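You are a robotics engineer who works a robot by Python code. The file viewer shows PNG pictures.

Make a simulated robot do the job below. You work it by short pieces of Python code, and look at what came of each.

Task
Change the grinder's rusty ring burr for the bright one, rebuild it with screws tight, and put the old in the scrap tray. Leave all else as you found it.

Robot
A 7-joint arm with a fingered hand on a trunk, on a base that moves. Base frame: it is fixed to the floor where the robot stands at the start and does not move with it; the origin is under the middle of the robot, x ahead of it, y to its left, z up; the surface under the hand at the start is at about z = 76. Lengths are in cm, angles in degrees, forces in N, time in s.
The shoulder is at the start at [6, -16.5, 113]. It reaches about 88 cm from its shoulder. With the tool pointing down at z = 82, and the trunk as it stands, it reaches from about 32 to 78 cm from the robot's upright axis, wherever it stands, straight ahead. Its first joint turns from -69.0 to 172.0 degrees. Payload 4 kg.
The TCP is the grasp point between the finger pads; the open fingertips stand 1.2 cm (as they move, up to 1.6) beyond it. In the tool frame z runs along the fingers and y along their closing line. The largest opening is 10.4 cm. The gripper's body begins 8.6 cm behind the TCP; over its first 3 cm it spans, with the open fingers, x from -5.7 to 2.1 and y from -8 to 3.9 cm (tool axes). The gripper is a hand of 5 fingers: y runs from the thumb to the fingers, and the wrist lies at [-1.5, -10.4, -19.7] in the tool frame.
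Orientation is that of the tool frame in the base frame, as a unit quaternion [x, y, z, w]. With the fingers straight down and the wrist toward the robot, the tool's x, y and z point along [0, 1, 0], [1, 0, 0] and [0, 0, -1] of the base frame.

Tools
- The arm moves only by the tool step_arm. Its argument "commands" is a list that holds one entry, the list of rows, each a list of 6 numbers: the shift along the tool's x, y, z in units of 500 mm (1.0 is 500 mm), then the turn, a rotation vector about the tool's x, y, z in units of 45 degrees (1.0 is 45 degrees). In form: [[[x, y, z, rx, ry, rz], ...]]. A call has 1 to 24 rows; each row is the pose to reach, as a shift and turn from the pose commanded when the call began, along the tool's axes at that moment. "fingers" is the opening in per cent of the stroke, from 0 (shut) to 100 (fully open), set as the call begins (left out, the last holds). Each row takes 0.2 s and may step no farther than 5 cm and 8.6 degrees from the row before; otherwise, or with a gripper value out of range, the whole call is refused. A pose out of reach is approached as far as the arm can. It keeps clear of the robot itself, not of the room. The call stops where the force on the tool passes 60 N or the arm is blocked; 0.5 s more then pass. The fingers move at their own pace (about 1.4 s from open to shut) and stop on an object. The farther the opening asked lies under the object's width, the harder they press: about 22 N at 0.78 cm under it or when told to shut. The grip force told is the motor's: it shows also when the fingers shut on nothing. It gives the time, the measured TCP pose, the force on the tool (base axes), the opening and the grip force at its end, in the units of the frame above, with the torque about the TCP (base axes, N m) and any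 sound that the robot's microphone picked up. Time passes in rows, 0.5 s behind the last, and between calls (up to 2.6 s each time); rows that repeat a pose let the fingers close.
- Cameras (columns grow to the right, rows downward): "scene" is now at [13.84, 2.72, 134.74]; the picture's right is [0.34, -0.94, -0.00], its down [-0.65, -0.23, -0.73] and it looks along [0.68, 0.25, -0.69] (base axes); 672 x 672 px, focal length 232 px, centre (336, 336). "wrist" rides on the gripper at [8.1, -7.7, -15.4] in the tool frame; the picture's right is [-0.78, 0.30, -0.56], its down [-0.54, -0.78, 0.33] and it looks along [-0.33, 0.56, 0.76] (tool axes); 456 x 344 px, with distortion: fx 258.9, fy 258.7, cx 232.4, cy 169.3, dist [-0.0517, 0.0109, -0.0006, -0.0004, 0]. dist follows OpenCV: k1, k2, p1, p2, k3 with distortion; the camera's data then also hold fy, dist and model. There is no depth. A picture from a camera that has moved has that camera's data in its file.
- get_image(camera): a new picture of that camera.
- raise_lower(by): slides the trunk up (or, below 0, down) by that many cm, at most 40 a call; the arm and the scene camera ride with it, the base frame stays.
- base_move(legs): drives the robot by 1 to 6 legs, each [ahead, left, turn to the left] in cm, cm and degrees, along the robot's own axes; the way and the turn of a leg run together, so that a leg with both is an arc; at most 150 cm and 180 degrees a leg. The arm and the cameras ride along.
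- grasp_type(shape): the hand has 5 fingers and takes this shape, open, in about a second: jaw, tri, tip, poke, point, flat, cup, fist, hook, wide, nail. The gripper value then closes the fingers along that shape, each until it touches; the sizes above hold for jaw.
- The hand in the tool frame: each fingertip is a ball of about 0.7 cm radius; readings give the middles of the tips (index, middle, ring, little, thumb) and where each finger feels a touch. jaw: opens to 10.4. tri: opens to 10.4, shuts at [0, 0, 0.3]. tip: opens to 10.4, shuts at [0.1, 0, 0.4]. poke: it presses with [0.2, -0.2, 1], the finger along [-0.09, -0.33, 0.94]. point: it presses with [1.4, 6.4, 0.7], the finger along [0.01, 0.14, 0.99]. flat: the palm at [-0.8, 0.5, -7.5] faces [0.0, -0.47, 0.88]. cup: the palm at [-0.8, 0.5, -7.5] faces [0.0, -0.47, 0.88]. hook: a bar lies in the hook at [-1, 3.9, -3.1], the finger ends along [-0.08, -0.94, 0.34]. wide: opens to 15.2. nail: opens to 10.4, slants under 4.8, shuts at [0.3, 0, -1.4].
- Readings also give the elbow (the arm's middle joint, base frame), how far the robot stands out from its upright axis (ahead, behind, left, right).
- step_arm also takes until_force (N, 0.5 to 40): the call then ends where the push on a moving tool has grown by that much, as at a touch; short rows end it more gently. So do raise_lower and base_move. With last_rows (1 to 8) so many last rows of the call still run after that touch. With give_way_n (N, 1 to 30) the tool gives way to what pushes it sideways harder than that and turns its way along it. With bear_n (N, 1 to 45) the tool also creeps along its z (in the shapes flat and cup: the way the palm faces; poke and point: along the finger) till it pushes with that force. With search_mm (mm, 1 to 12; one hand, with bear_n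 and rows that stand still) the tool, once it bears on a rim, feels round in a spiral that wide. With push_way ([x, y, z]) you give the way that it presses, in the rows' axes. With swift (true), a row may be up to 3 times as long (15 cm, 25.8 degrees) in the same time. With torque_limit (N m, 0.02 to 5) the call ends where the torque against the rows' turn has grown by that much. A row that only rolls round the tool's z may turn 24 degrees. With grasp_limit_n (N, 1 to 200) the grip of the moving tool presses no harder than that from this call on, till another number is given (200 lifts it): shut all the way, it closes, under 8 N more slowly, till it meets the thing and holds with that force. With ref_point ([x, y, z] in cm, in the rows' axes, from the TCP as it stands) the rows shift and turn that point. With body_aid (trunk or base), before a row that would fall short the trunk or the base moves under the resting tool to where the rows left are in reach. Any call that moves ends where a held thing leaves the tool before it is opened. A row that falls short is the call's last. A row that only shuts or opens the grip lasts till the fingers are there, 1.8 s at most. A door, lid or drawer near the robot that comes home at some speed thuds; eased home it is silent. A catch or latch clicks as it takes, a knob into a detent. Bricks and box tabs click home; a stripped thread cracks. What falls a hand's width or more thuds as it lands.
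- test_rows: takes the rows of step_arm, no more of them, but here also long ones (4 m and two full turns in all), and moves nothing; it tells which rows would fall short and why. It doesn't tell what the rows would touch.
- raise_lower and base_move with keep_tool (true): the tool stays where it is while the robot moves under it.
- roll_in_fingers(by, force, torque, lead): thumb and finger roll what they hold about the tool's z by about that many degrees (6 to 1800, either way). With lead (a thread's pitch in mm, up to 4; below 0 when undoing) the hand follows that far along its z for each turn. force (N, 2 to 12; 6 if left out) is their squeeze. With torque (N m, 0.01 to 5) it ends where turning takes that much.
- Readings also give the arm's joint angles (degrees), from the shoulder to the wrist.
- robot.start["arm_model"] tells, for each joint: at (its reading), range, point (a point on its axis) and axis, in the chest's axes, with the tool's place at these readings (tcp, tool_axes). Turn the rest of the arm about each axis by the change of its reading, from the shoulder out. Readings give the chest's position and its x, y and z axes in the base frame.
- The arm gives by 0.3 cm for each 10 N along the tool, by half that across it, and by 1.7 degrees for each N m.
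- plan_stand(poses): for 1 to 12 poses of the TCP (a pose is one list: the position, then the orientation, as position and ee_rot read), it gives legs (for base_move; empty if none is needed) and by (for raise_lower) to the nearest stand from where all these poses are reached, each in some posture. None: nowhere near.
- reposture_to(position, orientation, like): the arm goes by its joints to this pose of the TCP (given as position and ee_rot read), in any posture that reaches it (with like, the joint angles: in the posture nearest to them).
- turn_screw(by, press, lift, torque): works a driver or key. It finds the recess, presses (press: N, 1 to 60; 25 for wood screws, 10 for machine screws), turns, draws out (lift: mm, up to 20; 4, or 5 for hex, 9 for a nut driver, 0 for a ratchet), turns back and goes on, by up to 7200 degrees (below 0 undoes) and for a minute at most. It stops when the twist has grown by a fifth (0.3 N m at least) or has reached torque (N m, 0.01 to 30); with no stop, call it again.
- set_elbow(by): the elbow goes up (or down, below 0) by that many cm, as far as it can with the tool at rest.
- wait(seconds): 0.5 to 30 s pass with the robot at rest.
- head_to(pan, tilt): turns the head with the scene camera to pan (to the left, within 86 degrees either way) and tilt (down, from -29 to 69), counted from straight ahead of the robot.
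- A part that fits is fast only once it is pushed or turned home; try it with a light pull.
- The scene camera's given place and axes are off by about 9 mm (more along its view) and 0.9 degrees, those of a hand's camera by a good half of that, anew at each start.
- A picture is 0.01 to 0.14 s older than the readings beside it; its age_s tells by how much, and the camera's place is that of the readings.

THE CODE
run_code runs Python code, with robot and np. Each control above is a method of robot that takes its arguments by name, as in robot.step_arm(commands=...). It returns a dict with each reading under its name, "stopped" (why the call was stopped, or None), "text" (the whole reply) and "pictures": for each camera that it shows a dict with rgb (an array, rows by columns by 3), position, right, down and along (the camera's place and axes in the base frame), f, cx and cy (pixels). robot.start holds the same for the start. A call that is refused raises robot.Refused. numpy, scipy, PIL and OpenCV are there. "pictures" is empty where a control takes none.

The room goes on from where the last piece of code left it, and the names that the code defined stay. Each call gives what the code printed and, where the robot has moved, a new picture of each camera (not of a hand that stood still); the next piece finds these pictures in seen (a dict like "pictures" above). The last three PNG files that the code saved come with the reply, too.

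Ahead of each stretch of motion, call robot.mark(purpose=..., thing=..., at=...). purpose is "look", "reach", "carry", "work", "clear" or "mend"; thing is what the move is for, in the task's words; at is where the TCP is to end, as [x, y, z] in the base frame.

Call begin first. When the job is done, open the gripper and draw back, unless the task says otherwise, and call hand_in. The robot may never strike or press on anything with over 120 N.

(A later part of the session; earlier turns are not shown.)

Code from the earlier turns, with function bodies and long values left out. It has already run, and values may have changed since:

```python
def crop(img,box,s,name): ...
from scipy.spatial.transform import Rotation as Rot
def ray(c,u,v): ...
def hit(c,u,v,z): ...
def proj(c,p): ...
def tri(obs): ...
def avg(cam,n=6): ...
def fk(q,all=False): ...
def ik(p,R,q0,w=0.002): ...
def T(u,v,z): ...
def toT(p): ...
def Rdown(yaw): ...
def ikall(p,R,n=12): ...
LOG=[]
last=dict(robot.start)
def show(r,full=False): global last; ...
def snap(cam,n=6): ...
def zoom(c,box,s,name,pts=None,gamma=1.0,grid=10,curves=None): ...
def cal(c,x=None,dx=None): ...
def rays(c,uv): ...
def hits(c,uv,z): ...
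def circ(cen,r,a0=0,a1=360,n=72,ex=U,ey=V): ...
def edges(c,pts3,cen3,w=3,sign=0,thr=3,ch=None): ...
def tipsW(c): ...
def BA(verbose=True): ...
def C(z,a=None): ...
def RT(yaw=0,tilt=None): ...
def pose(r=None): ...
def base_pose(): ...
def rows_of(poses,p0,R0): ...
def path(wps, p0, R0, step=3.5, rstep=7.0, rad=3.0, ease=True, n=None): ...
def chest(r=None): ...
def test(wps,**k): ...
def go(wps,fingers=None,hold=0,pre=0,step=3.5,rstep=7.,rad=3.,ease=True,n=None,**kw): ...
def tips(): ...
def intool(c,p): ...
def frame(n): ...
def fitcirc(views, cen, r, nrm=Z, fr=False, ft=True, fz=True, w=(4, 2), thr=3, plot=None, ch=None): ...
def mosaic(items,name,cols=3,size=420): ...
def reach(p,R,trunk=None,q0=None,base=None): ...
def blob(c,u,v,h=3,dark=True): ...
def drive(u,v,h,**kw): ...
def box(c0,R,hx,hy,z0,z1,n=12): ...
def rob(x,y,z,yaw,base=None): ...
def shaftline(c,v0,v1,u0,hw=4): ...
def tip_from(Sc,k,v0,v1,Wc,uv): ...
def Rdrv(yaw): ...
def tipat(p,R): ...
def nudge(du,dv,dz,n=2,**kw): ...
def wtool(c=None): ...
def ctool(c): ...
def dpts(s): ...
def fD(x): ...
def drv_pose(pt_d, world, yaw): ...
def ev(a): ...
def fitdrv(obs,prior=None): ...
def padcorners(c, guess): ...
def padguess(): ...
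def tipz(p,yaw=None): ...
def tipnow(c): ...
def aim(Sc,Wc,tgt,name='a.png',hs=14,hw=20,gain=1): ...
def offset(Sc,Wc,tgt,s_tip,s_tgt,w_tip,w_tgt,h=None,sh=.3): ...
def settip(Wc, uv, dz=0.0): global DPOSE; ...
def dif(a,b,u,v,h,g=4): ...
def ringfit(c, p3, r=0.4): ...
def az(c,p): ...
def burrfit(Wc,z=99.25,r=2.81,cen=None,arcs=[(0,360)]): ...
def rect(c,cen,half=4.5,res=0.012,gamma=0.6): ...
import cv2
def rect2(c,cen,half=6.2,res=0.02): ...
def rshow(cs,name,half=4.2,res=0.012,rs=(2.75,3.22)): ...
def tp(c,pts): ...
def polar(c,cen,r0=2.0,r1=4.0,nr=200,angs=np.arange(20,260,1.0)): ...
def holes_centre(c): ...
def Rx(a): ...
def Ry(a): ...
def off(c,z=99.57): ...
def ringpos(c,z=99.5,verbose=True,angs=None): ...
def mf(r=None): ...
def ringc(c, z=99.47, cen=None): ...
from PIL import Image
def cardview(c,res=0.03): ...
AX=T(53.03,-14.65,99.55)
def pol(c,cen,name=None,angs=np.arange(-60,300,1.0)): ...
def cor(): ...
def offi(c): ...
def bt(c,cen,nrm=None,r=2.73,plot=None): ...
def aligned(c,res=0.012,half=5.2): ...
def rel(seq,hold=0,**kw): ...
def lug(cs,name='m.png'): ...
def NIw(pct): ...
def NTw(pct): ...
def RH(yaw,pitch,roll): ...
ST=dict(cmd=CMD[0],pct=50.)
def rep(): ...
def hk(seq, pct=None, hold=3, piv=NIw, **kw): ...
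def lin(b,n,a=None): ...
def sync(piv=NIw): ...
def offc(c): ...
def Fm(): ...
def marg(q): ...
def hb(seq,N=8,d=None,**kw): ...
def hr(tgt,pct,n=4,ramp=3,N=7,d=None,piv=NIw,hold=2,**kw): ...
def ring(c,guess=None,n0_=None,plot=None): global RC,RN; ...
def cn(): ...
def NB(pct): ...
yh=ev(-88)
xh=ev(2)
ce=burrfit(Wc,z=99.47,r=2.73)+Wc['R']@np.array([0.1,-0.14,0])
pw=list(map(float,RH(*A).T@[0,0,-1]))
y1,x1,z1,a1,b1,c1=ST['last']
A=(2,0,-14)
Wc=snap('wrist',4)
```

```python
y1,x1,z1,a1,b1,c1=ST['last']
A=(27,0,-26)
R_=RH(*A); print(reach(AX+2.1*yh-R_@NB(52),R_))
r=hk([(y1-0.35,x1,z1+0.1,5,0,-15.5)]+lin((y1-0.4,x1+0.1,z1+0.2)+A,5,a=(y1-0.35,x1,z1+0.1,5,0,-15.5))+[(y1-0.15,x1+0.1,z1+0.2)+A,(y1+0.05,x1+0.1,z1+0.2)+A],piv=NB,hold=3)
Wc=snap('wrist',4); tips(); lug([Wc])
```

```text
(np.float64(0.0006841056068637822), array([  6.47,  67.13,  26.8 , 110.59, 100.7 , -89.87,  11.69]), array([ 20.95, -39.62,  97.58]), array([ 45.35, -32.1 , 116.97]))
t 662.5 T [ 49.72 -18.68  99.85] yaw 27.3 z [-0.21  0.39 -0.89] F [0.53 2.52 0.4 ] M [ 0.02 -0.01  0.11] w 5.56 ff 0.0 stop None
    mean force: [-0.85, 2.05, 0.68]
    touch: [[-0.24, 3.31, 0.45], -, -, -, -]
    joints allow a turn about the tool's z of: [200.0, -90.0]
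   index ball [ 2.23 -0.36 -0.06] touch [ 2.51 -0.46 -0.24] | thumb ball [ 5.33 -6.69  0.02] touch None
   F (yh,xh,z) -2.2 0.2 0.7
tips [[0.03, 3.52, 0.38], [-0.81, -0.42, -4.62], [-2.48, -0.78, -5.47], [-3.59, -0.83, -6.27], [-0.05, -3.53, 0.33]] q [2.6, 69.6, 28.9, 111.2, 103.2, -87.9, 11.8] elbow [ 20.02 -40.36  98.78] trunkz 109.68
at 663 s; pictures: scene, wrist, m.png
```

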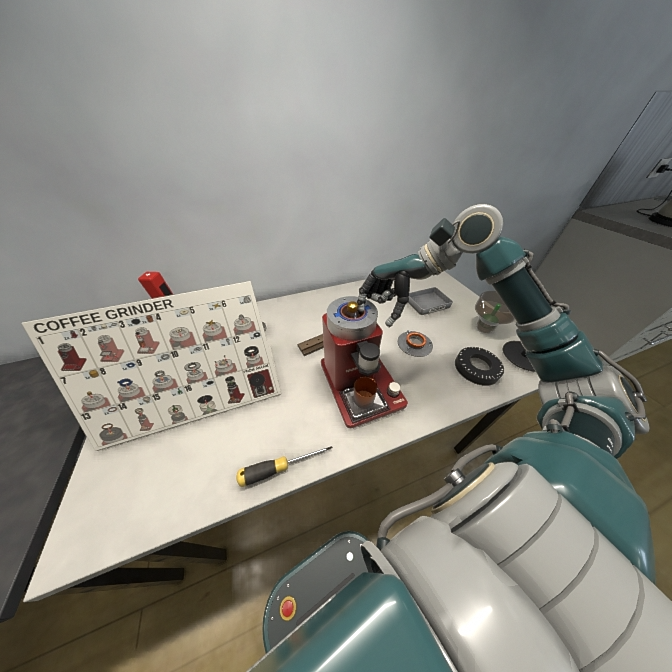

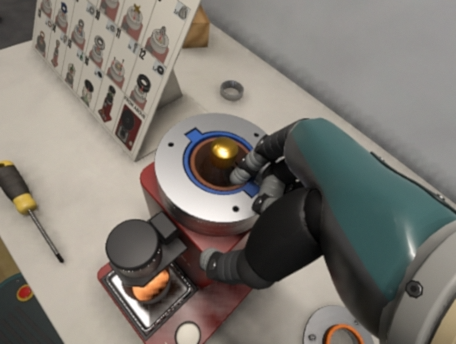

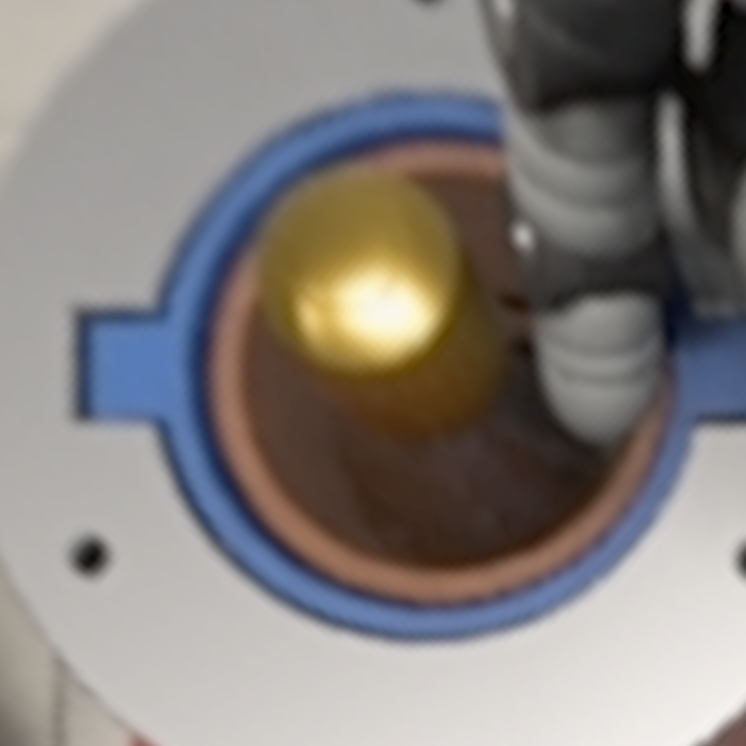

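```python
y1,x1,z1=ST['last'][:3]
r=hk([(y1+0.15,x1,z1)+A,(y1+0.3,x1,z1)+A]+lin((y1+0.3,x1,z1+0.85)+A,5,a=(y1+0.3,x1,z1)+A),piv=NB,hold=3)
Wc=snap('wrist',4); Sc=snap('scene',3)
zoom(Wc,(165,105,285,225),7.5,'z1.png',gamma=0.8,grid=20)
RC,RN,_=bt(Wc,T(53.0,-15.0,100.1),r=2.79)
```

```text
t 665.0 T [ 49.84 -19.28 100.84] yaw 27.1 z [-0.21  0.39 -0.9 ] F [ 0.6  -0.61  0.  ] M [ 0.02 -0.01 -0.01] w 5.24 ff 0.1 stop None
    mean force: [-0.3, 1.29, 0.37]
    joints allow a turn about the tool's z of: [200.0, -90.0]
   index ball [ 2.96 -0.45  0.89] touch None | thumb ball [ 5.92 -6.59  1.01] touch None
   F (yh,xh,z) -1.3 0.3 0.4
circle [ 52.93 -15.07  99.59] tilt [-0.1  1.1] r 2.79 n [73] med res 0.09
at 665 s; pictures: scene, wrist, z1.png
```

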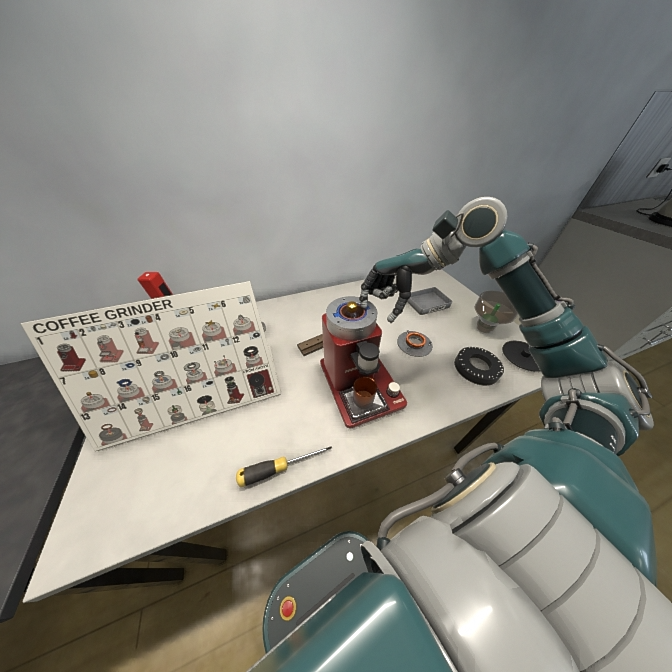

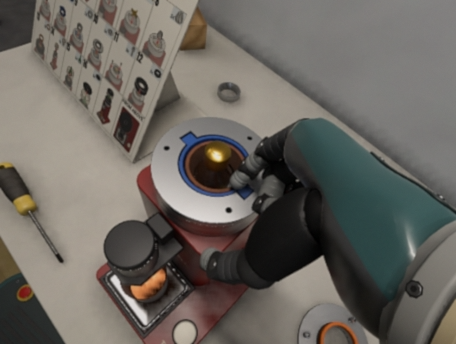

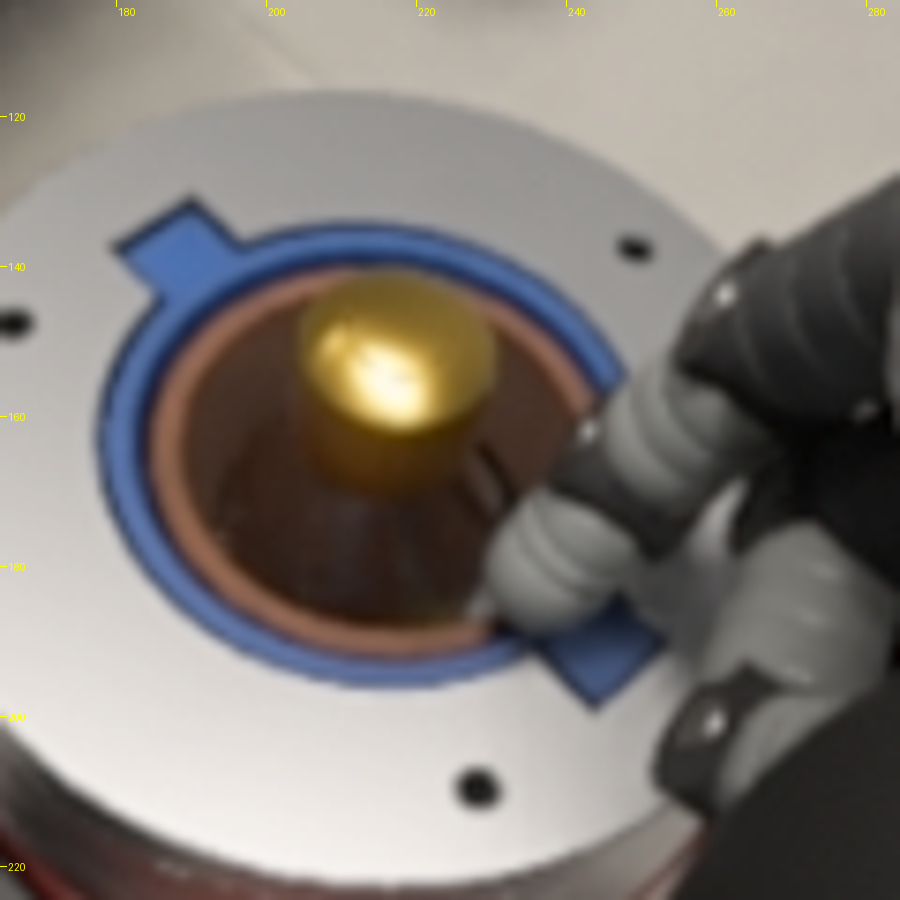

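```python
w=snap('wrist',6); s=snap('scene',6)
Image.fromarray(w['rgb'].astype(np.uint8)).resize((1368,1032),Image.BICUBIC).save('w.png')
Image.fromarray(s['rgb'].astype(np.uint8)).resize((1344,1344),Image.BICUBIC).save('s.png')
print(last['text'])
print(robot.start.get('text','')[:3000])
```

```text
clock: 665.0
position: [53.3, 3.87, 100.84]
ee_rot: [0.315, 0.921, 0.069, -0.219]
contact_force: [0.8, -0.3, 0.0]
mean force: [-0.3, 1.29, 0.37]
ft_torque: [0.02, 0.0, -0.01]
gripper_width: 5.24
finger_force: 0.1
shape: tip
fingertips: [[0.0, 3.29, 0.41], [-0.81, -0.42, -4.62], [-2.48, -0.78, -5.47], [-3.59, -0.83, -6.27], [-0.05, -3.53, 0.33]]
joint angles: [3.6, 70.9, 28.5, 110.2, 104.2, -88.2, 11.9]
elbow: [35.97, -28.03, 99.56]
joints allow a turn about the tool's z of: [200.0, -90.0]
trunk travel left (down, up): [-59.2, 31.8]
robot x, y, heading: [0.68, 7.36, 34.9]
stands out: [47.0, 24.0, 24.0, 56.0]
chest position: [1.34, 6.97, 109.7]
chest axes: [[0.8189, 0.574, -0.0012], [-0.574, 0.8188, 0.004], [0.0033, -0.0026, 1.0]]
head pan, tilt: [-29.9, 45.0]
clock: 0.0
position: [47.95, -20.66, 117.56]
ee_rot: [0.707, 0.708, 0.0, -0.001]
contact_force: [-0.5, -0.5, 0.4]
ft_torque: [-0.01, 0.01, -0.01]
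gripper_width: 10.35
finger_force: 0.0
shape: jaw
fingertips: [[0.63, 5.85, 0.33], [-1.09, 5.9, 0.43], [-2.75, 5.92, 0.02], [-4.27, 5.77, -1.84], [-0.02, -5.88, 0.19]]
joint angles: [-9.9, 132.0, 34.5, 112.4, 110.0, -62.4, 45.6]
elbow: [11.55, -40.88, 136.05]
trunk travel left (down, up): [-62.5, 28.5]
robot x, y, heading: [-0.01, 0.17, -0.1]
stands out: [55.5, 24.0, 24.0, 49.5]
chest position: [0.12, -0.34, 113.0]
chest axes: [[1.0, 0.0, -0.0015], [0.0, 1.0, 0.0029], [0.0015, -0.0029, 1.0]]
head pan, tilt: [19.8, 43.5]
at 665 s; pictures: w.png, s.png
```

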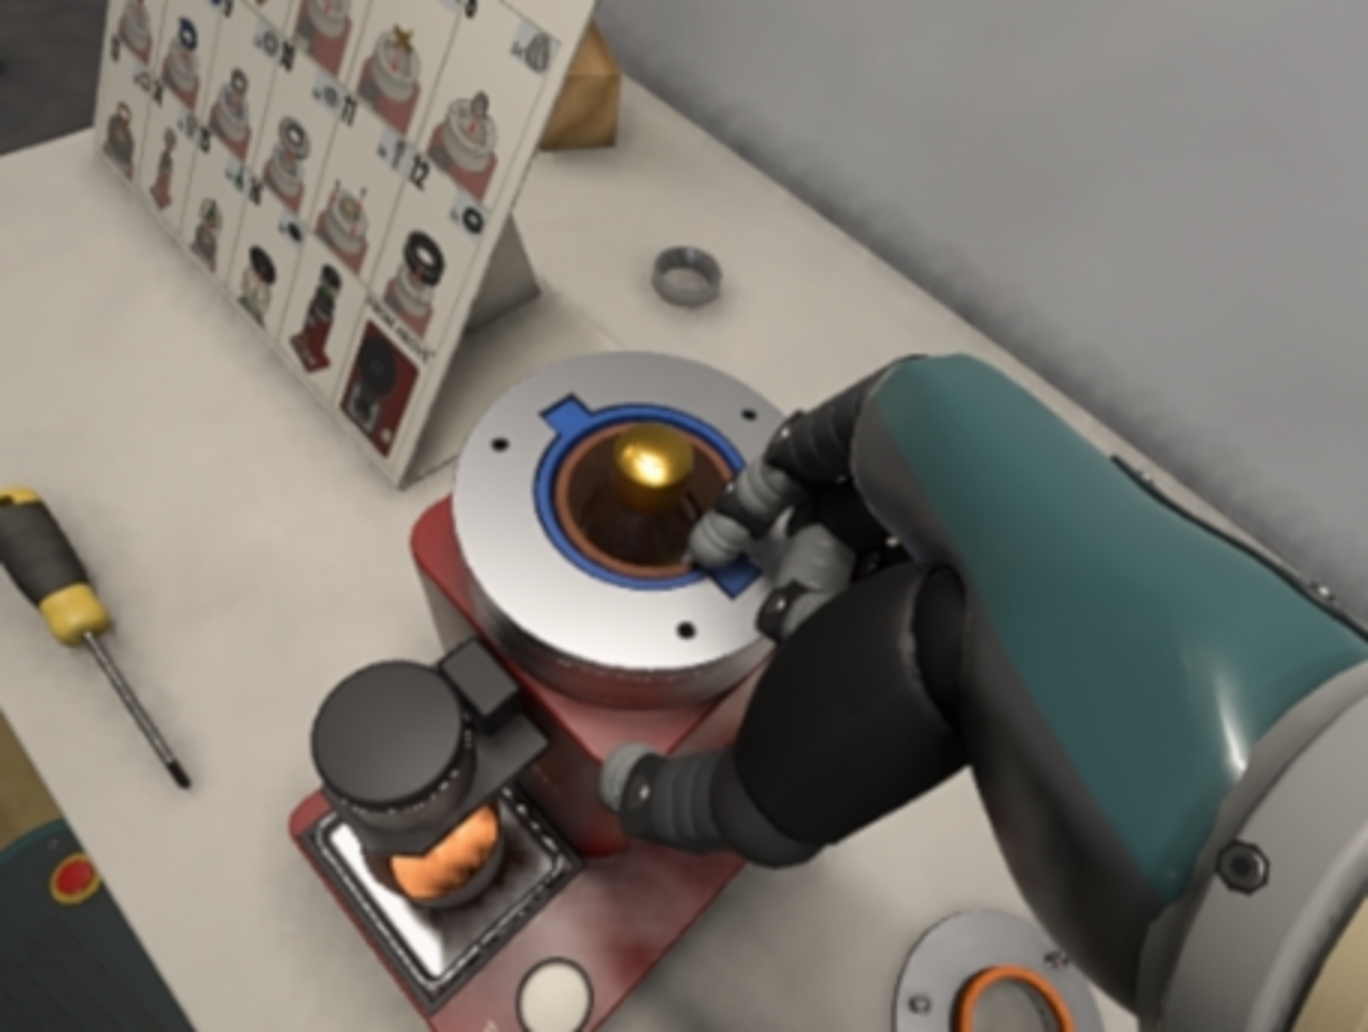

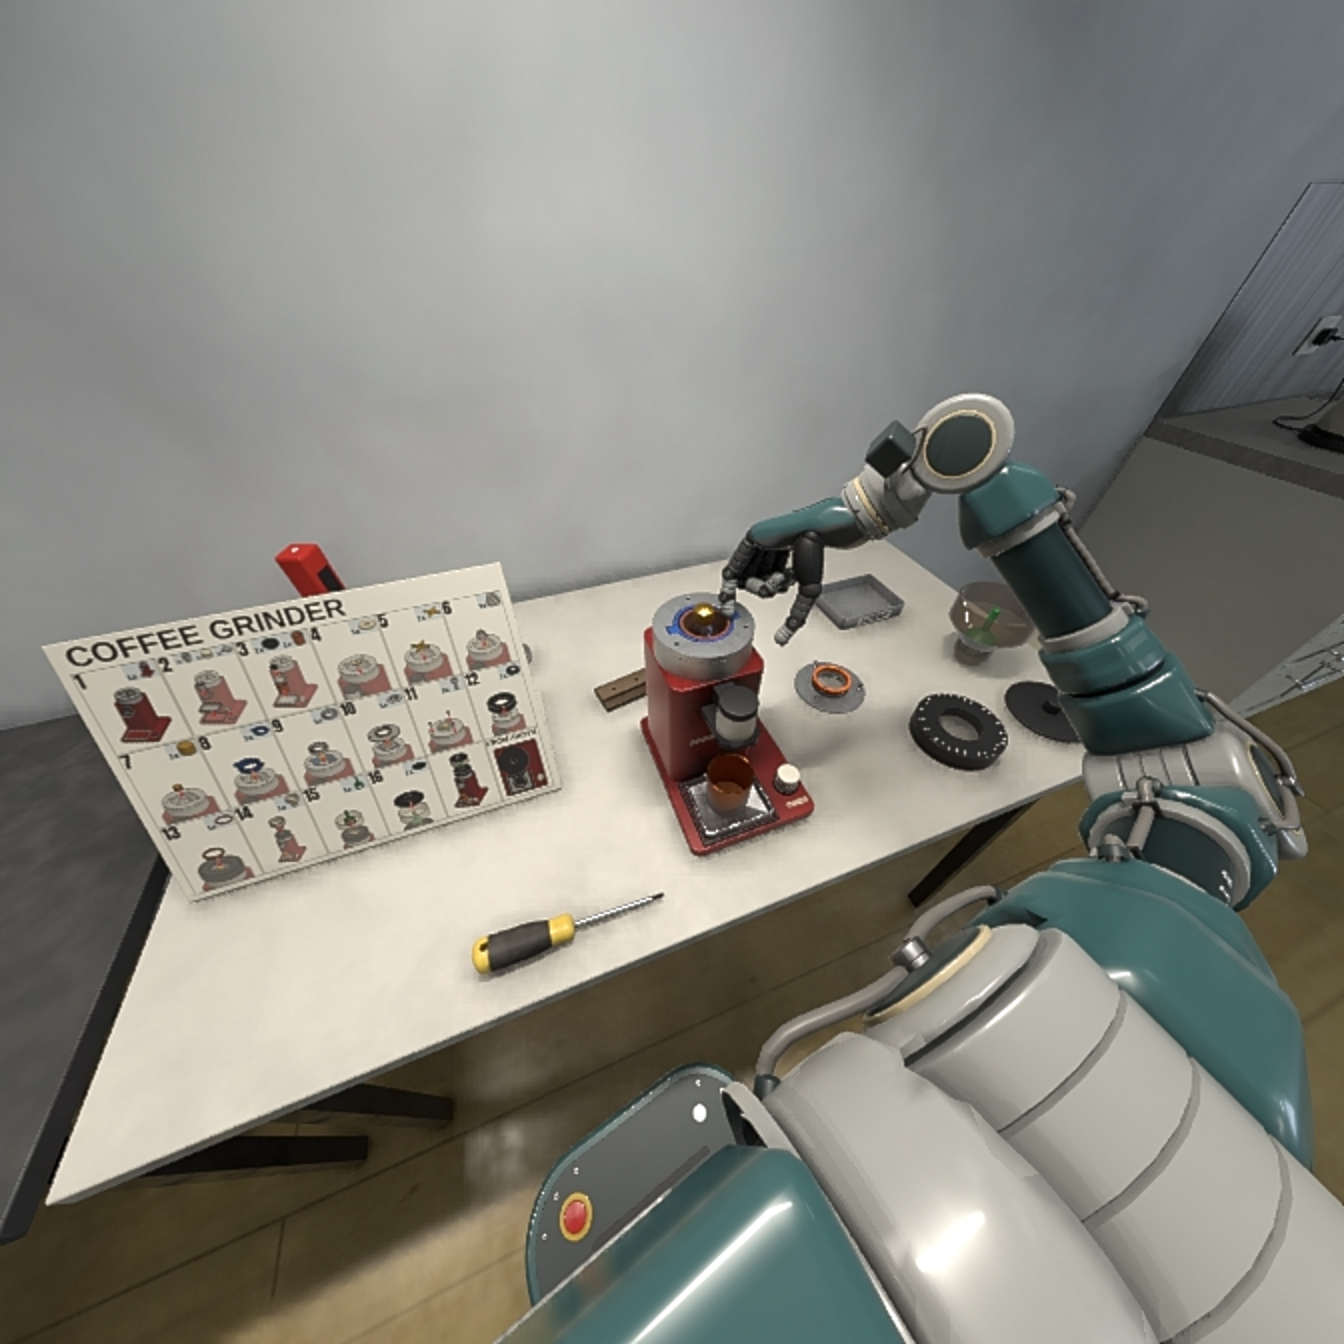

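```python
print(len(LOG))
from collections import defaultdict
dd=defaultdict(list)
for i,c in enumerate(LOG):
    if c['cam']=='wrist' and 'rd' in c:
        dd[c['rd']['shape']].append((i,round(c['rd']['gripper_width'],1)))
for k,v in dd.items(): print(k,v)
f=lambda q:np.array([(q-AX)@yh,(q-AX)@xh,(q-AX)[2]]).round(2)
for i,c in list(enumerate(LOG))[-24:]:
    if c['cam']!='wrist': continue
    rd=c['rd']; p,R=c['tcp'],c['R']; t=np.array(rd['fingertips']); tt=rd.get('touch') or [None]*5
    print(i,rd['clock'],rd['gripper_width'],'ball',f(p+R@t[0]),'touch',None if tt[0] is None else (f(p+R@np.array(tt[0])),np.round(np.array(tt[0])-t[0],2)),'F',np.round([np.array(rd['contact_force'])@yh,np.array(rd['contact_force'])@xh,rd['contact_force'][2]],1))
```

```text
241
jaw [(1, 10.4), (32, 7.8), (33, 3.3), (34, 3.2), (37, 3.2), (39, 3.2), (41, 3.2), (43, 3.3), (45, 3.2), (47, 3.2), (49, 3.3), (51, 3.2), (53, 3.2), (55, 3.2), (57, 3.2), (59, 3.2), (61, 3.2), (63, 3.2), (65, 3.2), (67, 3.2), (69, 3.2), (71, 3.2), (73, 3.3), (75, 3.3), (77, 3.3), (79, 3.3), (81, 3.3), (83, 3.3), (85, 3.3), (86, 3.3), (87, 3.2), (89, 3.2), (90, 7.3)]
wide [(3, 15.2), (9, 15.1), (11, 11.4), (13, 11.2), (15, 11.1), (16, 11.1), (18, 14.5), (20, 14.5), (21, 11.5), (23, 11.3), (25, 11.2), (26, 14.6), (28, 14.6), (30, 14.6)]
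tri [(5, 5.0), (7, 1.1), (92, 7.9), (93, 4.8), (95, 4.0), (97, 4.0), (99, 4.0), (101, 6.5), (102, 6.5)]
tip [(104, 4.3), (106, 4.3), (108, 4.4), (110, 4.6), (112, 4.5), (113, 3.6), (115, 3.5), (117, 3.9), (119, 4.1), (120, 4.2), (121, 3.8), (122, 3.6), (123, 3.2), (124, 2.8), (126, 2.5), (128, 3.6), (130, 4.0), (132, 4.0), (133, 4.0), (134, 3.0), (135, 3.0), (136, 3.8), (137, 4.1), (138, 2.1), (139, 2.4), (140, 2.8), (141, 2.4), (142, 2.7), (143, 2.7), (144, 2.3), (145, 2.4), (146, 2.1), (147, 2.6), (148, 2.7), (149, 2.8), (150, 2.7), (151, 2.3), (153, 2.4), (154, 2.4), (155, 2.7), (156, 2.7), (157, 2.7), (158, 2.8), (159, 2.9), (161, 2.8), (162, 2.8), (163, 2.5), (165, 3.5), (166, 3.0), (167, 3.5), (168, 2.2), (169, 2.8), (170, 2.8), (171, 2.8), (172, 2.8), (173, 2.8), (174, 2.9), (175, 2.9), (177, 2.2), (179, 2.5), (180, 2.5), (181, 2.5), (182, 2.8), (183, 2.8), (184, 2.8), (185, 2.8), (187, 2.2), (189, 2.2), (191, 4.0), (192, 4.2), (193, 3.8), (194, 3.6), (195, 3.6), (196, 2.5), (197, 2.5), (198, 2.9), (199, 3.0), (200, 5.1), (201, 5.2), (202, 5.6), (203, 5.4), (204, 5.2), (205, 5.1), (206, 5.2), (207, 5.2), (208, 5.1), (209, 5.1), (210, 5.5), (211, 5.1), (212, 4.0), (213, 3.9), (214, 2.2), (215, 4.8), (216, 5.0), (217, 4.8), (218, 5.0), (219, 4.9), (220, 3.7), (221, 4.6), (222, 5.1), (223, 4.9), (224, 4.5), (225, 4.5), (226, 4.9), (227, 4.6), (228, 2.3), (229, 2.7), (230, 2.6), (231, 2.5), (232, 2.6), (233, 5.3), (234, 5.5), (235, 5.4), (236, 5.6), (237, 5.2), (239, 5.2)]
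217 595.8 4.78 ball [0.65 2.66 1.38] touch None F [0.1 0.8 0.8]
218 599.3 4.99 ball [0.67 2.51 0.44] touch (array([ 0.84,  2.49, -0.2 ]), array([0.  , 0.02, 0.66])) F [2.4 1.  6.5]
219 603.2 4.88 ball [0.77 2.07 1.37] touch (array([0.73, 2.31, 0.59]), array([0.22, 0.31, 0.73])) F [ 1.2 10.6  0.2]
220 606.1 3.69 ball [0.67 2.   1.78] touch None F [ 0.4 -1.   0. ]
221 610.0 4.56 ball [0.82 2.85 1.08] touch None F [-0.6  0.2  0.1]
222 614.1 5.06 ball [0.85 2.22 0.21] touch (array([ 0.93,  2.43, -0.46]), array([0.07, 0.27, 0.66])) F [-1.1  3.1  8.3]
223 616.0 4.92 ball [0.91 2.16 0.18] touch (array([ 0.87,  2.3 , -0.4 ]), array([0.17, 0.2 , 0.53])) F [0.  7.3 7.9]
224 619.7 4.51 ball [0.96 1.9  1.68] touch (array([0.92, 2.34, 0.87]), array([0.11, 0.39, 0.82])) F [1.4 7.8 1.5]
225 619.7 4.51 ball [0.96 1.9  1.68] touch (array([0.92, 2.34, 0.87]), array([0.11, 0.39, 0.82])) F [1.4 7.8 1.5]
226 622.8 4.86 ball [0.89 2.48 1.3 ] touch None F [-0.1  0.6  0.5]
227 632.3 4.56 ball [0.97 1.99 1.67] touch (array([0.83, 2.21, 0.86]), array([0.3 , 0.19, 0.78])) F [2.3 6.5 0.3]
228 636.8 2.32 ball [2.97 0.35 1.48] touch None F [ 0.3 -0.9  0. ]
229 640.9 2.74 ball [2.48 0.38 0.57] touch (array([ 2.5 ,  0.42, -0.14]), array([0.27, 0.07, 0.66])) F [6.1 1.9 5. ]
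230 645.4 2.65 ball [2.5  0.33 1.86] touch (array([2.41, 0.34, 0.98]), array([ 0.36, -0.01,  0.81])) F [9.2 1.2 0.5]
231 647.6 2.55 ball [2.34 0.27 1.54] touch (array([2.46, 0.44, 0.71]), array([0.33, 0.13, 0.78])) F [ 6.6 -0.4 -0.2]
232 649.2 2.58 ball [2.2  0.3  1.65] touch (array([2.46, 0.64, 0.88]), array([0.29, 0.28, 0.78])) F [ 5.5  0.6 -0.6]
233 654.7 5.34 ball [ 1.9  -0.01  1.4 ] touch None F [ 0.1 -0.4  0.3]
234 657.9 5.5 ball [ 1.87  0.1  -0.4 ] touch (array([ 1.46,  0.15, -0.63]), array([0.4 , 0.05, 0.25])) F [5.4 1.  3.2]
235 660.0 5.36 ball [ 2.05 -0.4  -0.19] touch (array([ 2.39, -0.24, -0.89]), array([-0.51,  0.17,  0.6 ])) F [-4.2  0.2  2.4]
236 662.5 5.56 ball [ 2.23 -0.36 -0.06] touch (array([ 2.51, -0.46, -0.24]), array([-0.27, -0.21,  0.07])) F [-2.5  0.6  0.4]
237 665.0 5.24 ball [ 2.96 -0.45  0.89] touch None F [0.6 0.6 0. ]
239 665.0 5.24 ball [ 2.96 -0.45  0.89] touch None F [0.6 0.6 0. ]
at 665 s; pictures: none, as the robot has not moved
```

```python
def side(c,x0=0.0,yr=(-6,6),zr=(-6,2.5),res=0.025,gamma=0.6):
    cc=cal(c); ys=np.arange(yr[0],yr[1],res); zs=np.arange(zr[0],zr[1],res)
    Y_,Z_=np.meshgrid(ys,zs); P=np.stack([np.full_like(Y_,x0),Y_,Z_],-1).reshape(-1,3)
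    W=c['tcp']+P@c['R'].T
    uv=proj(cc,W).reshape(len(zs),len(ys),2).astype(np.float32)
    im=cv2.remap(c['rgb'],uv[...,0],uv[...,1],cv2.INTER_CUBIC)
    im=((im/255.).clip(0,1)**gamma*255).astype(np.uint8).copy()
    for t in (c['tips'][0],c['tips'][4]):
        cv2.circle(im,(int((t[1]-yr[0])/res),int((t[2]-zr[0])/res)),int(0.7/res),(0,255,0),1)
    cv2.putText(im,'%s %.1f'%(c['rd']['shape'],c['rd']['gripper_width']),(5,20),0,0.6,(255,255,0),2)
    return im
ims=[side(LOG[i]) for i in (33,7,5,214,239,32)]
Image.fromarray(np.vstack([np.hstack(ims[:3]),np.hstack(ims[3:])])).save('m.png')
```

```text
at 665 s; pictures: m.png
```

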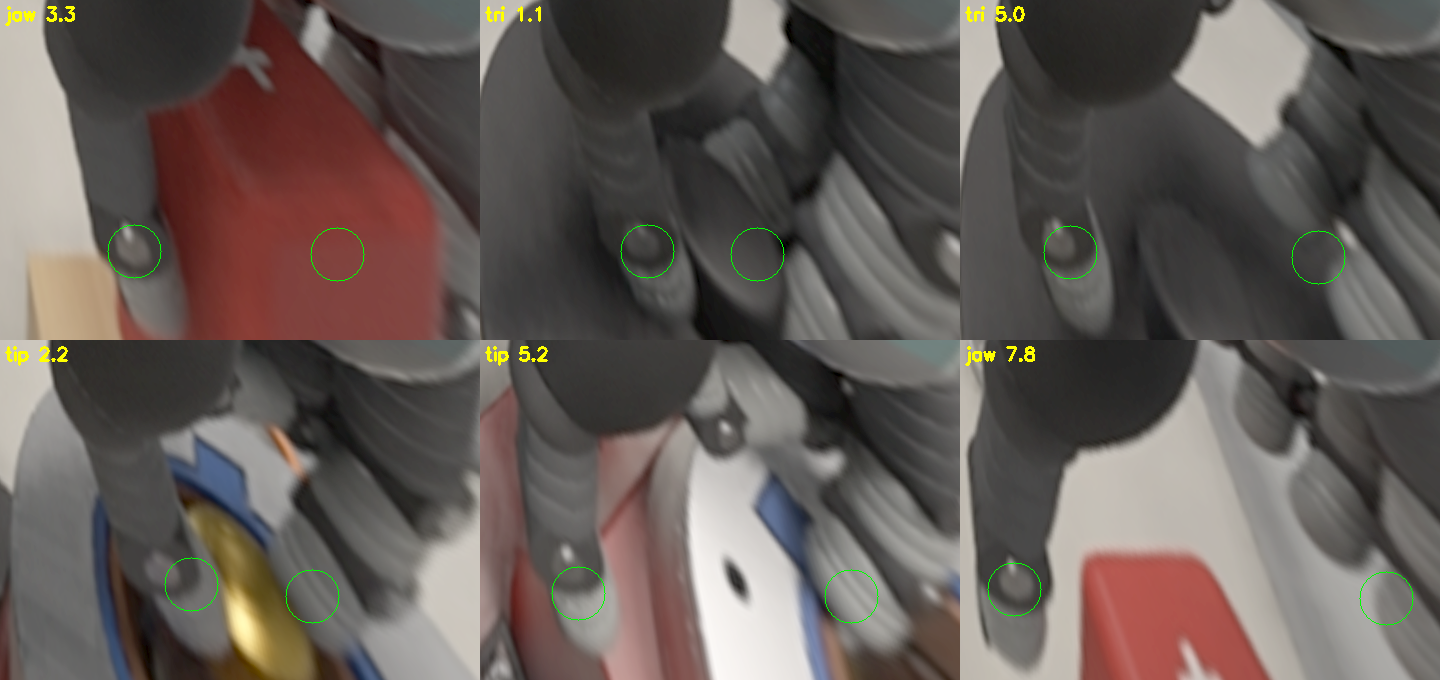

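```python
def fing(A,pct,s=None):
    s=np.radians(43-0.31*pct if s is None else s); R=RH(*A)
    M=np.array([yh,xh,[0,0,1.]])
    a=M@R@np.array([0,-np.sin(s),np.cos(s)]); b=M@R@np.array([0,np.cos(s),np.sin(s)]); x=M@R@np.array([1.,0,0])
    return a,b,x,M@R
n_=np.array([np.cos(np.radians(12)),0,-np.sin(np.radians(12))])
def judge(A,pct,ball=np.array([1.95,0,-0.4])):
    a,b,x,MR=fing(A,pct)
    nl=[MR@(np.array([sx,0,0])+NIw(pct)*[0,1,1]-NB(pct)) for sx in(0.36,-0.42)]
    ts=np.linspace(0,4,41); P=ball-ts[:,None]*a; rr=np.hypot(P[:,0],P[:,1])
    cl=np.min(np.hypot(np.maximum(rr-1.07,0),np.maximum(P[:,2]-1.9,0)))
    th=ball+MR@(NTw(pct)-NB(pct))
    print(A,pct,'n.a %.2f n.b %.2f'%(n_@a,n_@b),'nail n.',np.round([n_@q for q in nl],2),'nail pos',[np.round(ball+q,2) for q in nl],'nutclear %.2f'%cl,'thumb r %.1f z %.1f'%(np.hypot(th[0],th[1]),th[2]), 'a',a.round(2))
for A_ in [(27,0,-26),(2,0,-14),(2,0,-2),(15,0,-18),(20,0,-20),(20,0,-24),(27,0,-22),(35,0,-26),(10,0,-18),(10,0,-22)]: judge(A_,52)
```

```text
(27, 0, -26) 52 n.a 0.01 n.b -0.46 nail n. [-0.58  0.11] nail pos [array([ 1.23, -0.11, -1.02]), array([ 1.86,  0.19, -1.36])] nutclear 0.88 thumb r 8.0 z -0.3 a [-0.16 -0.58 -0.8 ]
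(2, 0, -14) 52 n.a -0.03 n.b -0.02 nail n. [-0.39  0.39] nail pos [array([ 1.39,  0.21, -1.15]), array([ 2.15,  0.21, -1.34])] nutclear 0.88 thumb r 7.2 z -0.3 a [-0.22 -0.45 -0.87]
(2, 0, -2) 52 n.a 0.15 n.b 0.08 nail n. [-0.21  0.56] nail pos [array([ 1.56,  0.21, -1.25]), array([ 2.34,  0.21, -1.27])] nutclear 0.88 thumb r 7.2 z -0.3 a [-0.03 -0.45 -0.89]
(15, 0, -18) 52 n.a 0.01 n.b -0.24 nail n. [-0.48  0.28] nail pos [array([ 1.31,  0.07, -1.11]), array([ 2.03,  0.23, -1.35])] nutclear 0.88 thumb r 7.6 z -0.3 a [-0.17 -0.5  -0.85]
(20, 0, -20) 52 n.a 0.03 n.b -0.33 nail n. [-0.51  0.23] nail pos [array([ 1.28,  0.  , -1.09]), array([ 1.98,  0.23, -1.35])] nutclear 0.88 thumb r 7.8 z -0.3 a [-0.15 -0.52 -0.84]
(20, 0, -24) 52 n.a -0.03 n.b -0.35 nail n. [-0.56  0.17] nail pos [array([ 1.24, -0.01, -1.04]), array([ 1.92,  0.21, -1.36])] nutclear 0.88 thumb r 7.8 z -0.3 a [-0.21 -0.54 -0.81]
(27, 0, -22) 52 n.a 0.06 n.b -0.43 nail n. [-0.53  0.17] nail pos [array([ 1.27, -0.09, -1.06]), array([ 1.92,  0.22, -1.35])] nutclear 0.88 thumb r 8.0 z -0.3 a [-0.11 -0.55 -0.83]
(35, 0, -26) 52 n.a 0.09 n.b -0.55 nail n. [-0.56  0.09] nail pos [array([ 1.25, -0.21, -1.02]), array([ 1.84,  0.18, -1.36])] nutclear 0.88 thumb r 8.2 z -0.3 a [-0.08 -0.59 -0.8 ]
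(10, 0, -18) 52 n.a -0.03 n.b -0.17 nail n. [-0.47  0.3 ] nail pos [array([ 1.32,  0.12, -1.11]), array([ 2.05,  0.23, -1.35])] nutclear 0.88 thumb r 7.5 z -0.3 a [-0.21 -0.49 -0.85]
(10, 0, -22) 52 n.a -0.09 n.b -0.20 nail n. [-0.53  0.24] nail pos [array([ 1.27,  0.12, -1.06]), array([ 1.99,  0.22, -1.35])] nutclear 0.88 thumb r 7.5 z -0.3 a [-0.27 -0.49 -0.83]
at 665 s; pictures: none, as the robot has not moved
```

```python
for i in (234,235,236):
    R=LOG[i]['R']; yaw=np.degrees(np.arctan2(R[1,1],R[0,1]))-25.3; e=Rot.from_matrix(RT(yaw).T@R).as_euler('XYZ',degrees=True); print(i,round(yaw,1),e.round(1))
print(ST['last'])
A=(13,0,-18)
robot.mark(purpose='reach',thing='rusty ring burr',at=list(map(float,AX+1.95*yh+[0,0,-0.45]-RH(*A)@NB(52))))
seq=lin((2.0,-0.25,1.05,)+A,5)+lin((1.97,-0.1,0.2)+A,3,a=(2.0,-0.25,1.05)+A)+lin((1.97,0.0,-0.5)+A,6,a=(1.97,-0.1,0.2)+A)
r=hk(seq,piv=NB,hold=4,until_force=6)
W1=snap('wrist',4); lug([LOG[239],W1])
```

```text
234 1.5 [-0.7  2.2  0. ]
235 2.4 [ 0.4 14.2  0. ]
236 27.3 [ 0.6 26.7  0. ]
(np.float64(3.024052767991426), np.float64(-0.015565886937590187), np.float64(1.0912039077845963), np.float64(27.0), np.float64(0.0), np.float64(-26.0))
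t 667.6 T [ 49.53 -17.39 100.15] yaw 13.0 z [-0.07  0.3  -0.95] F [-0.11 -4.92  2.7 ] M [-0.   -0.08 -0.11] w 5.38 ff 0.0 stop stopped in row 11: the force on the tool changed by as much as was asked; the commanded pose now lies on the row's line, as far along as the tool got
    touch: [[0.12, 3.71, 1.14], -, -, -, -]
    joints allow a turn about the tool's z of: [180.0, -120.0]
    stopped in row 11: the force on the tool changed by as much as was asked; the commanded pose now lies on the row's line, as far along as the tool got
   index ball [ 1.79 -0.35  0.19] touch [ 1.45 -0.05 -0.47] | thumb ball [ 3.24 -7.07  0.29] touch None
at 668 s; pictures: scene, wrist, m.png
```

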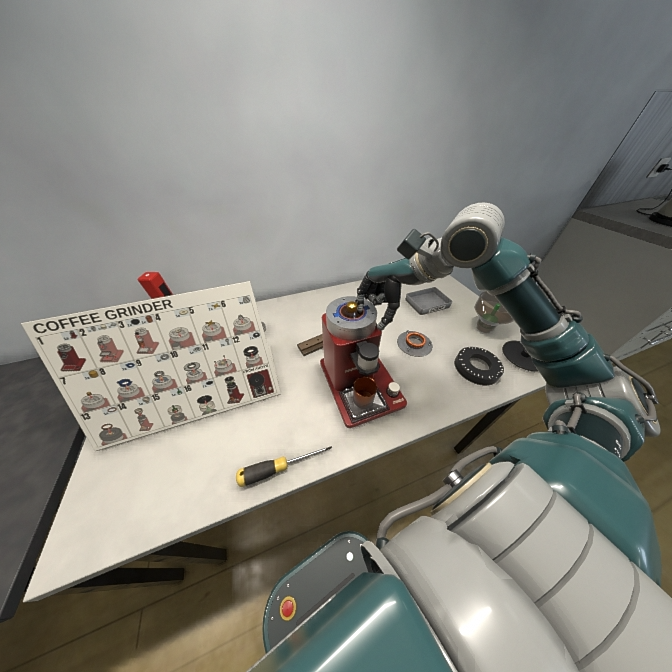

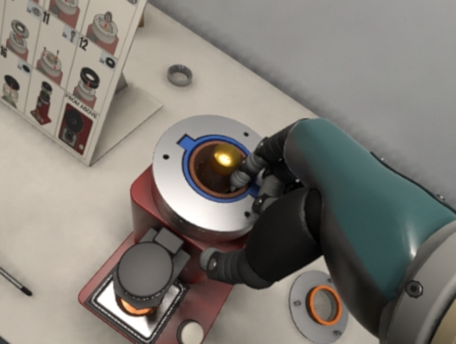

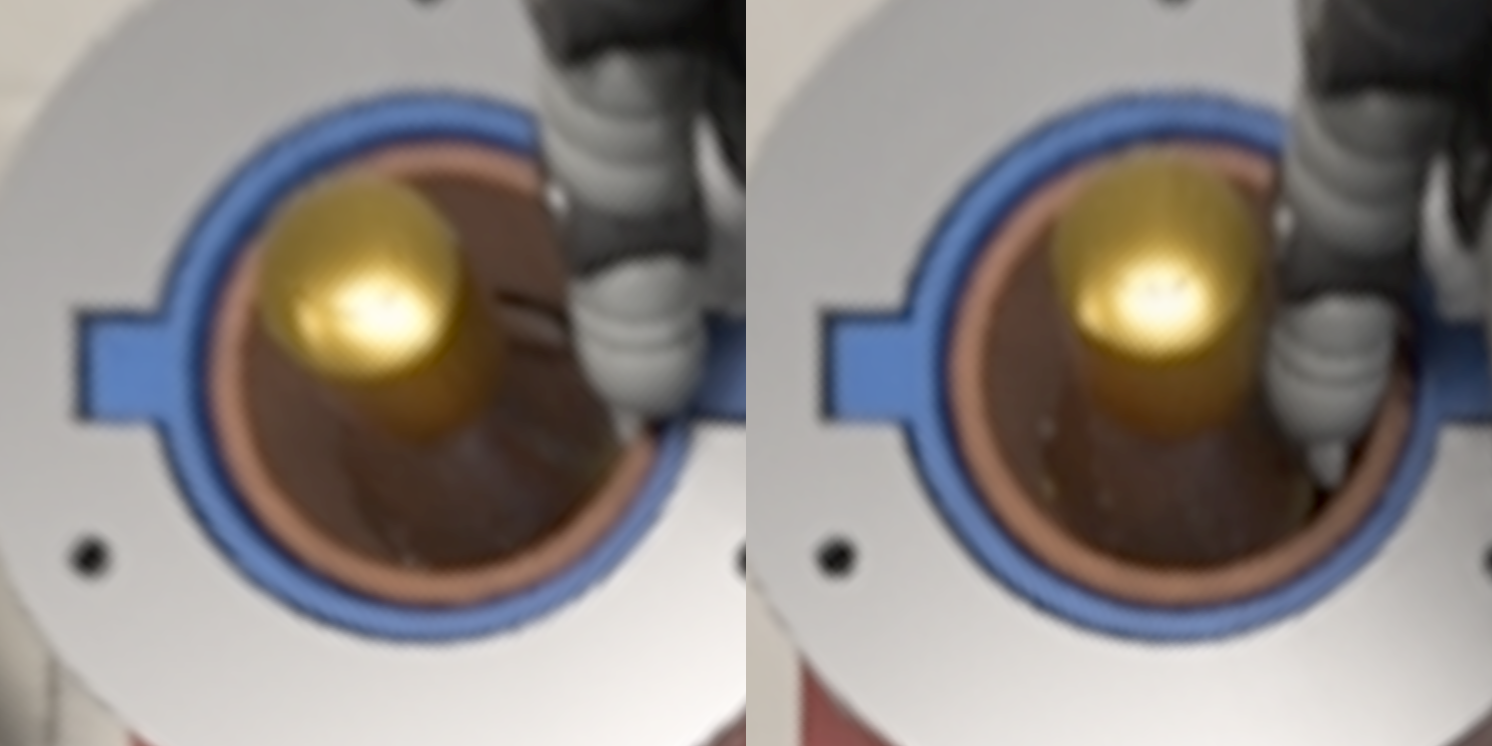

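```python
sync(NB); s0=np.array(ST['last'])
A=(9,0,-14)
a1=(s0[0]+0.5,s0[1],s0[2]-0.05)+A; a2=(s0[0]+0.58,s0[1],s0[2]-0.45)+A
r=hk(lin(a1,3)+lin(a2,4,a=a1),piv=NB,hold=5)
W2=snap('wrist',4); lug([W1,W2])
```

```text
sync [  1.85  -0.25   0.22  13.02   0.29 -18.01] [ 0.3 18.  -0. ]
t 670.1 T [ 49.41 -17.47  99.72] yaw 9.8 z [-0.05  0.24 -0.97] F [0.55 3.28 1.2 ] M [ 0.03 -0.1   0.11] w 5.49 ff 0.0 stop None
    mean force: [-0.13, 2.86, 1.62]
    touch: [[-0.55, 3.29, 0.48], -, -, -, -]
    joints allow a turn about the tool's z of: [170.0, -130.0]
   index ball [ 2.07 -0.26 -0.23] touch [ 2.66 -0.4  -0.45] | thumb ball [ 3.14 -7.22 -0.14] touch None
   F (yh,xh,z) -2.6 1.2 1.6
at 670 s; pictures: scene, wrist, m.png
```

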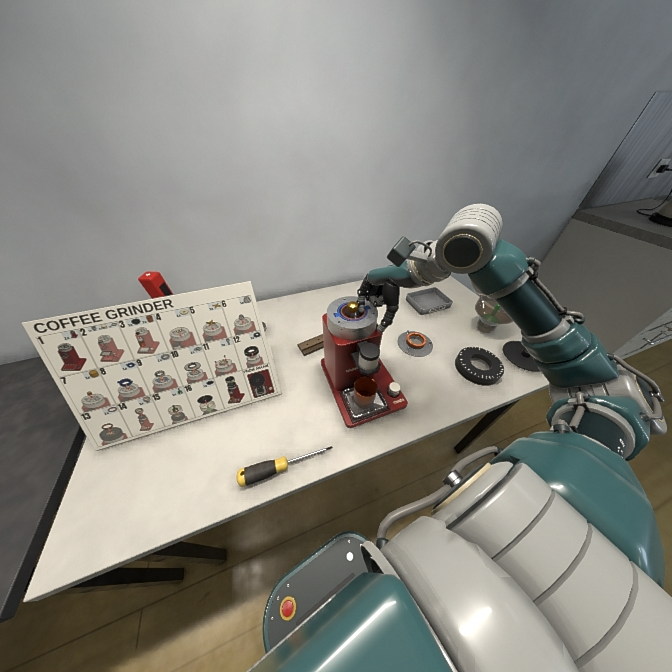

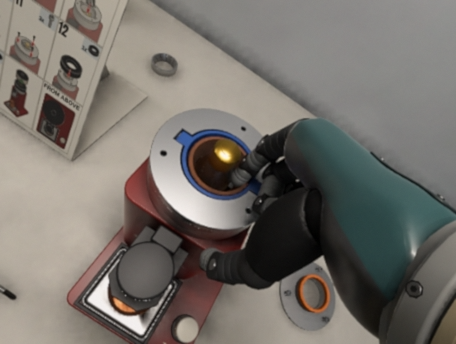

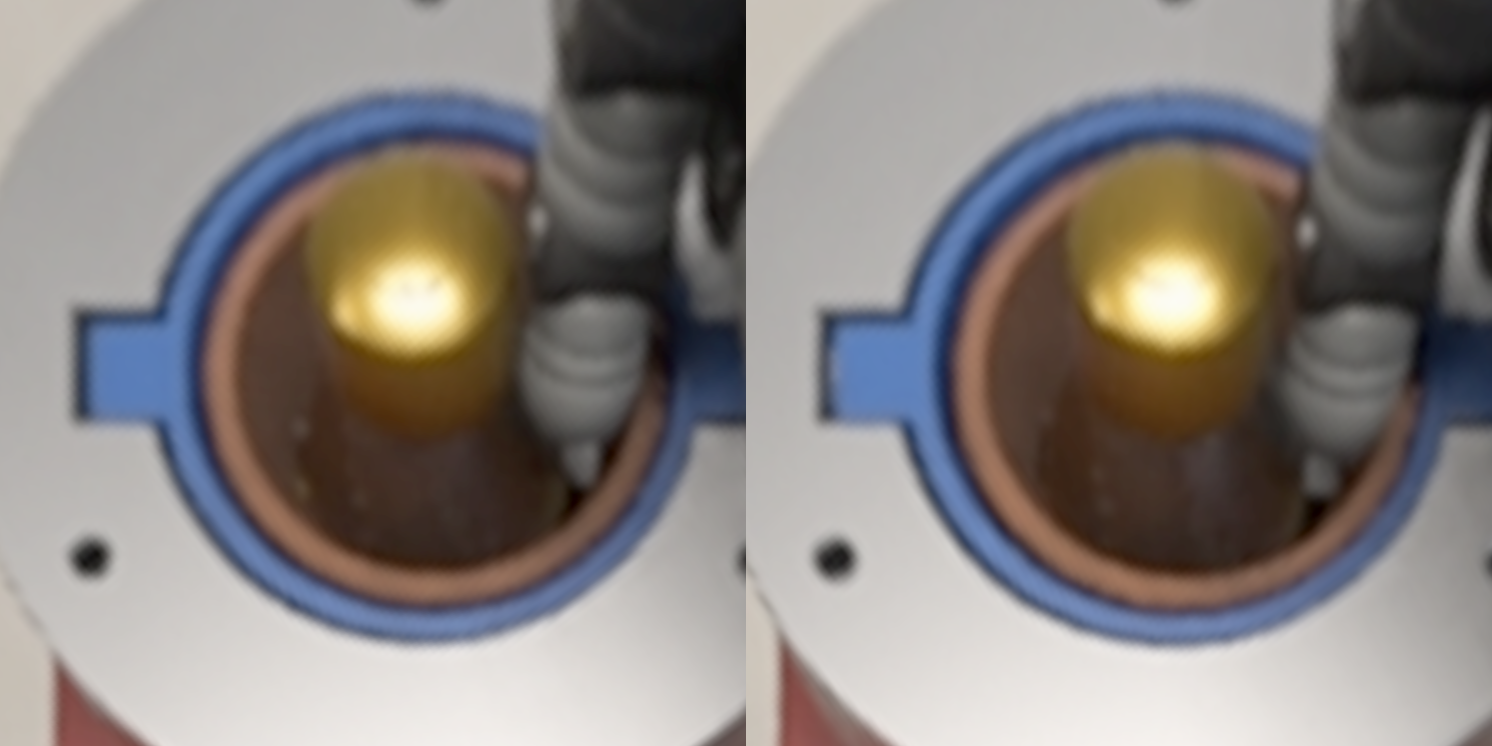

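```python
robot.mark(purpose='work',thing='rusty ring burr',at=list(map(float,pose()[0]+[0,0,0.5])))
s0=np.array(ST['last']); a1=s0+[0.08,-0.03,0.5,0,0,0]
r=hk(lin(tuple(a1),5),piv=NB,hold=4)
W3=snap('wrist',4); lug([W2,W3])
for c in (W2,W3):
    o=bt(c,AX+0.15*yh+[0,0,0.1],r=2.79); print(o if not isinstance(o,tuple) else [np.round(x,2) for x in o[:3]])
```

```text
t 672.0 T [ 49.31 -17.64 100.03] yaw 9.8 z [-0.05  0.24 -0.97] F [1.14 5.21 0.2 ] M [ 0.05 -0.03  0.16] w 5.52 ff 0.0 stop None
    mean force: [-0.85, 5.31, -0.36]
    touch: [[-0.45, 3.26, 0.5], -, -, -, -]
    joints allow a turn about the tool's z of: [170.0, -120.0]
   index ball [ 2.38 -0.48  0.06] touch [ 2.73 -0.56 -0.14] | thumb ball [ 3.31 -7.33  0.18] touch None
   F (yh,xh,z) -5.1 1.7 -0.4
circle [ 52.94 -15.03  99.78] tilt [0.4 2. ] r 2.79 n [80] med res 0.10
[array([54.28,  9.04, 99.78]), array([-0.01,  0.04,  1.  ]), np.float64(2.79)]
circle [ 52.9  -15.1   99.72] tilt [-0.1  1.6] r 2.79 n [80] med res 0.09
[array([54.27,  8.96, 99.72]), array([-0.01,  0.02,  1.  ]), np.float64(2.79)]
at 672 s; pictures: scene, wrist, m.png
```

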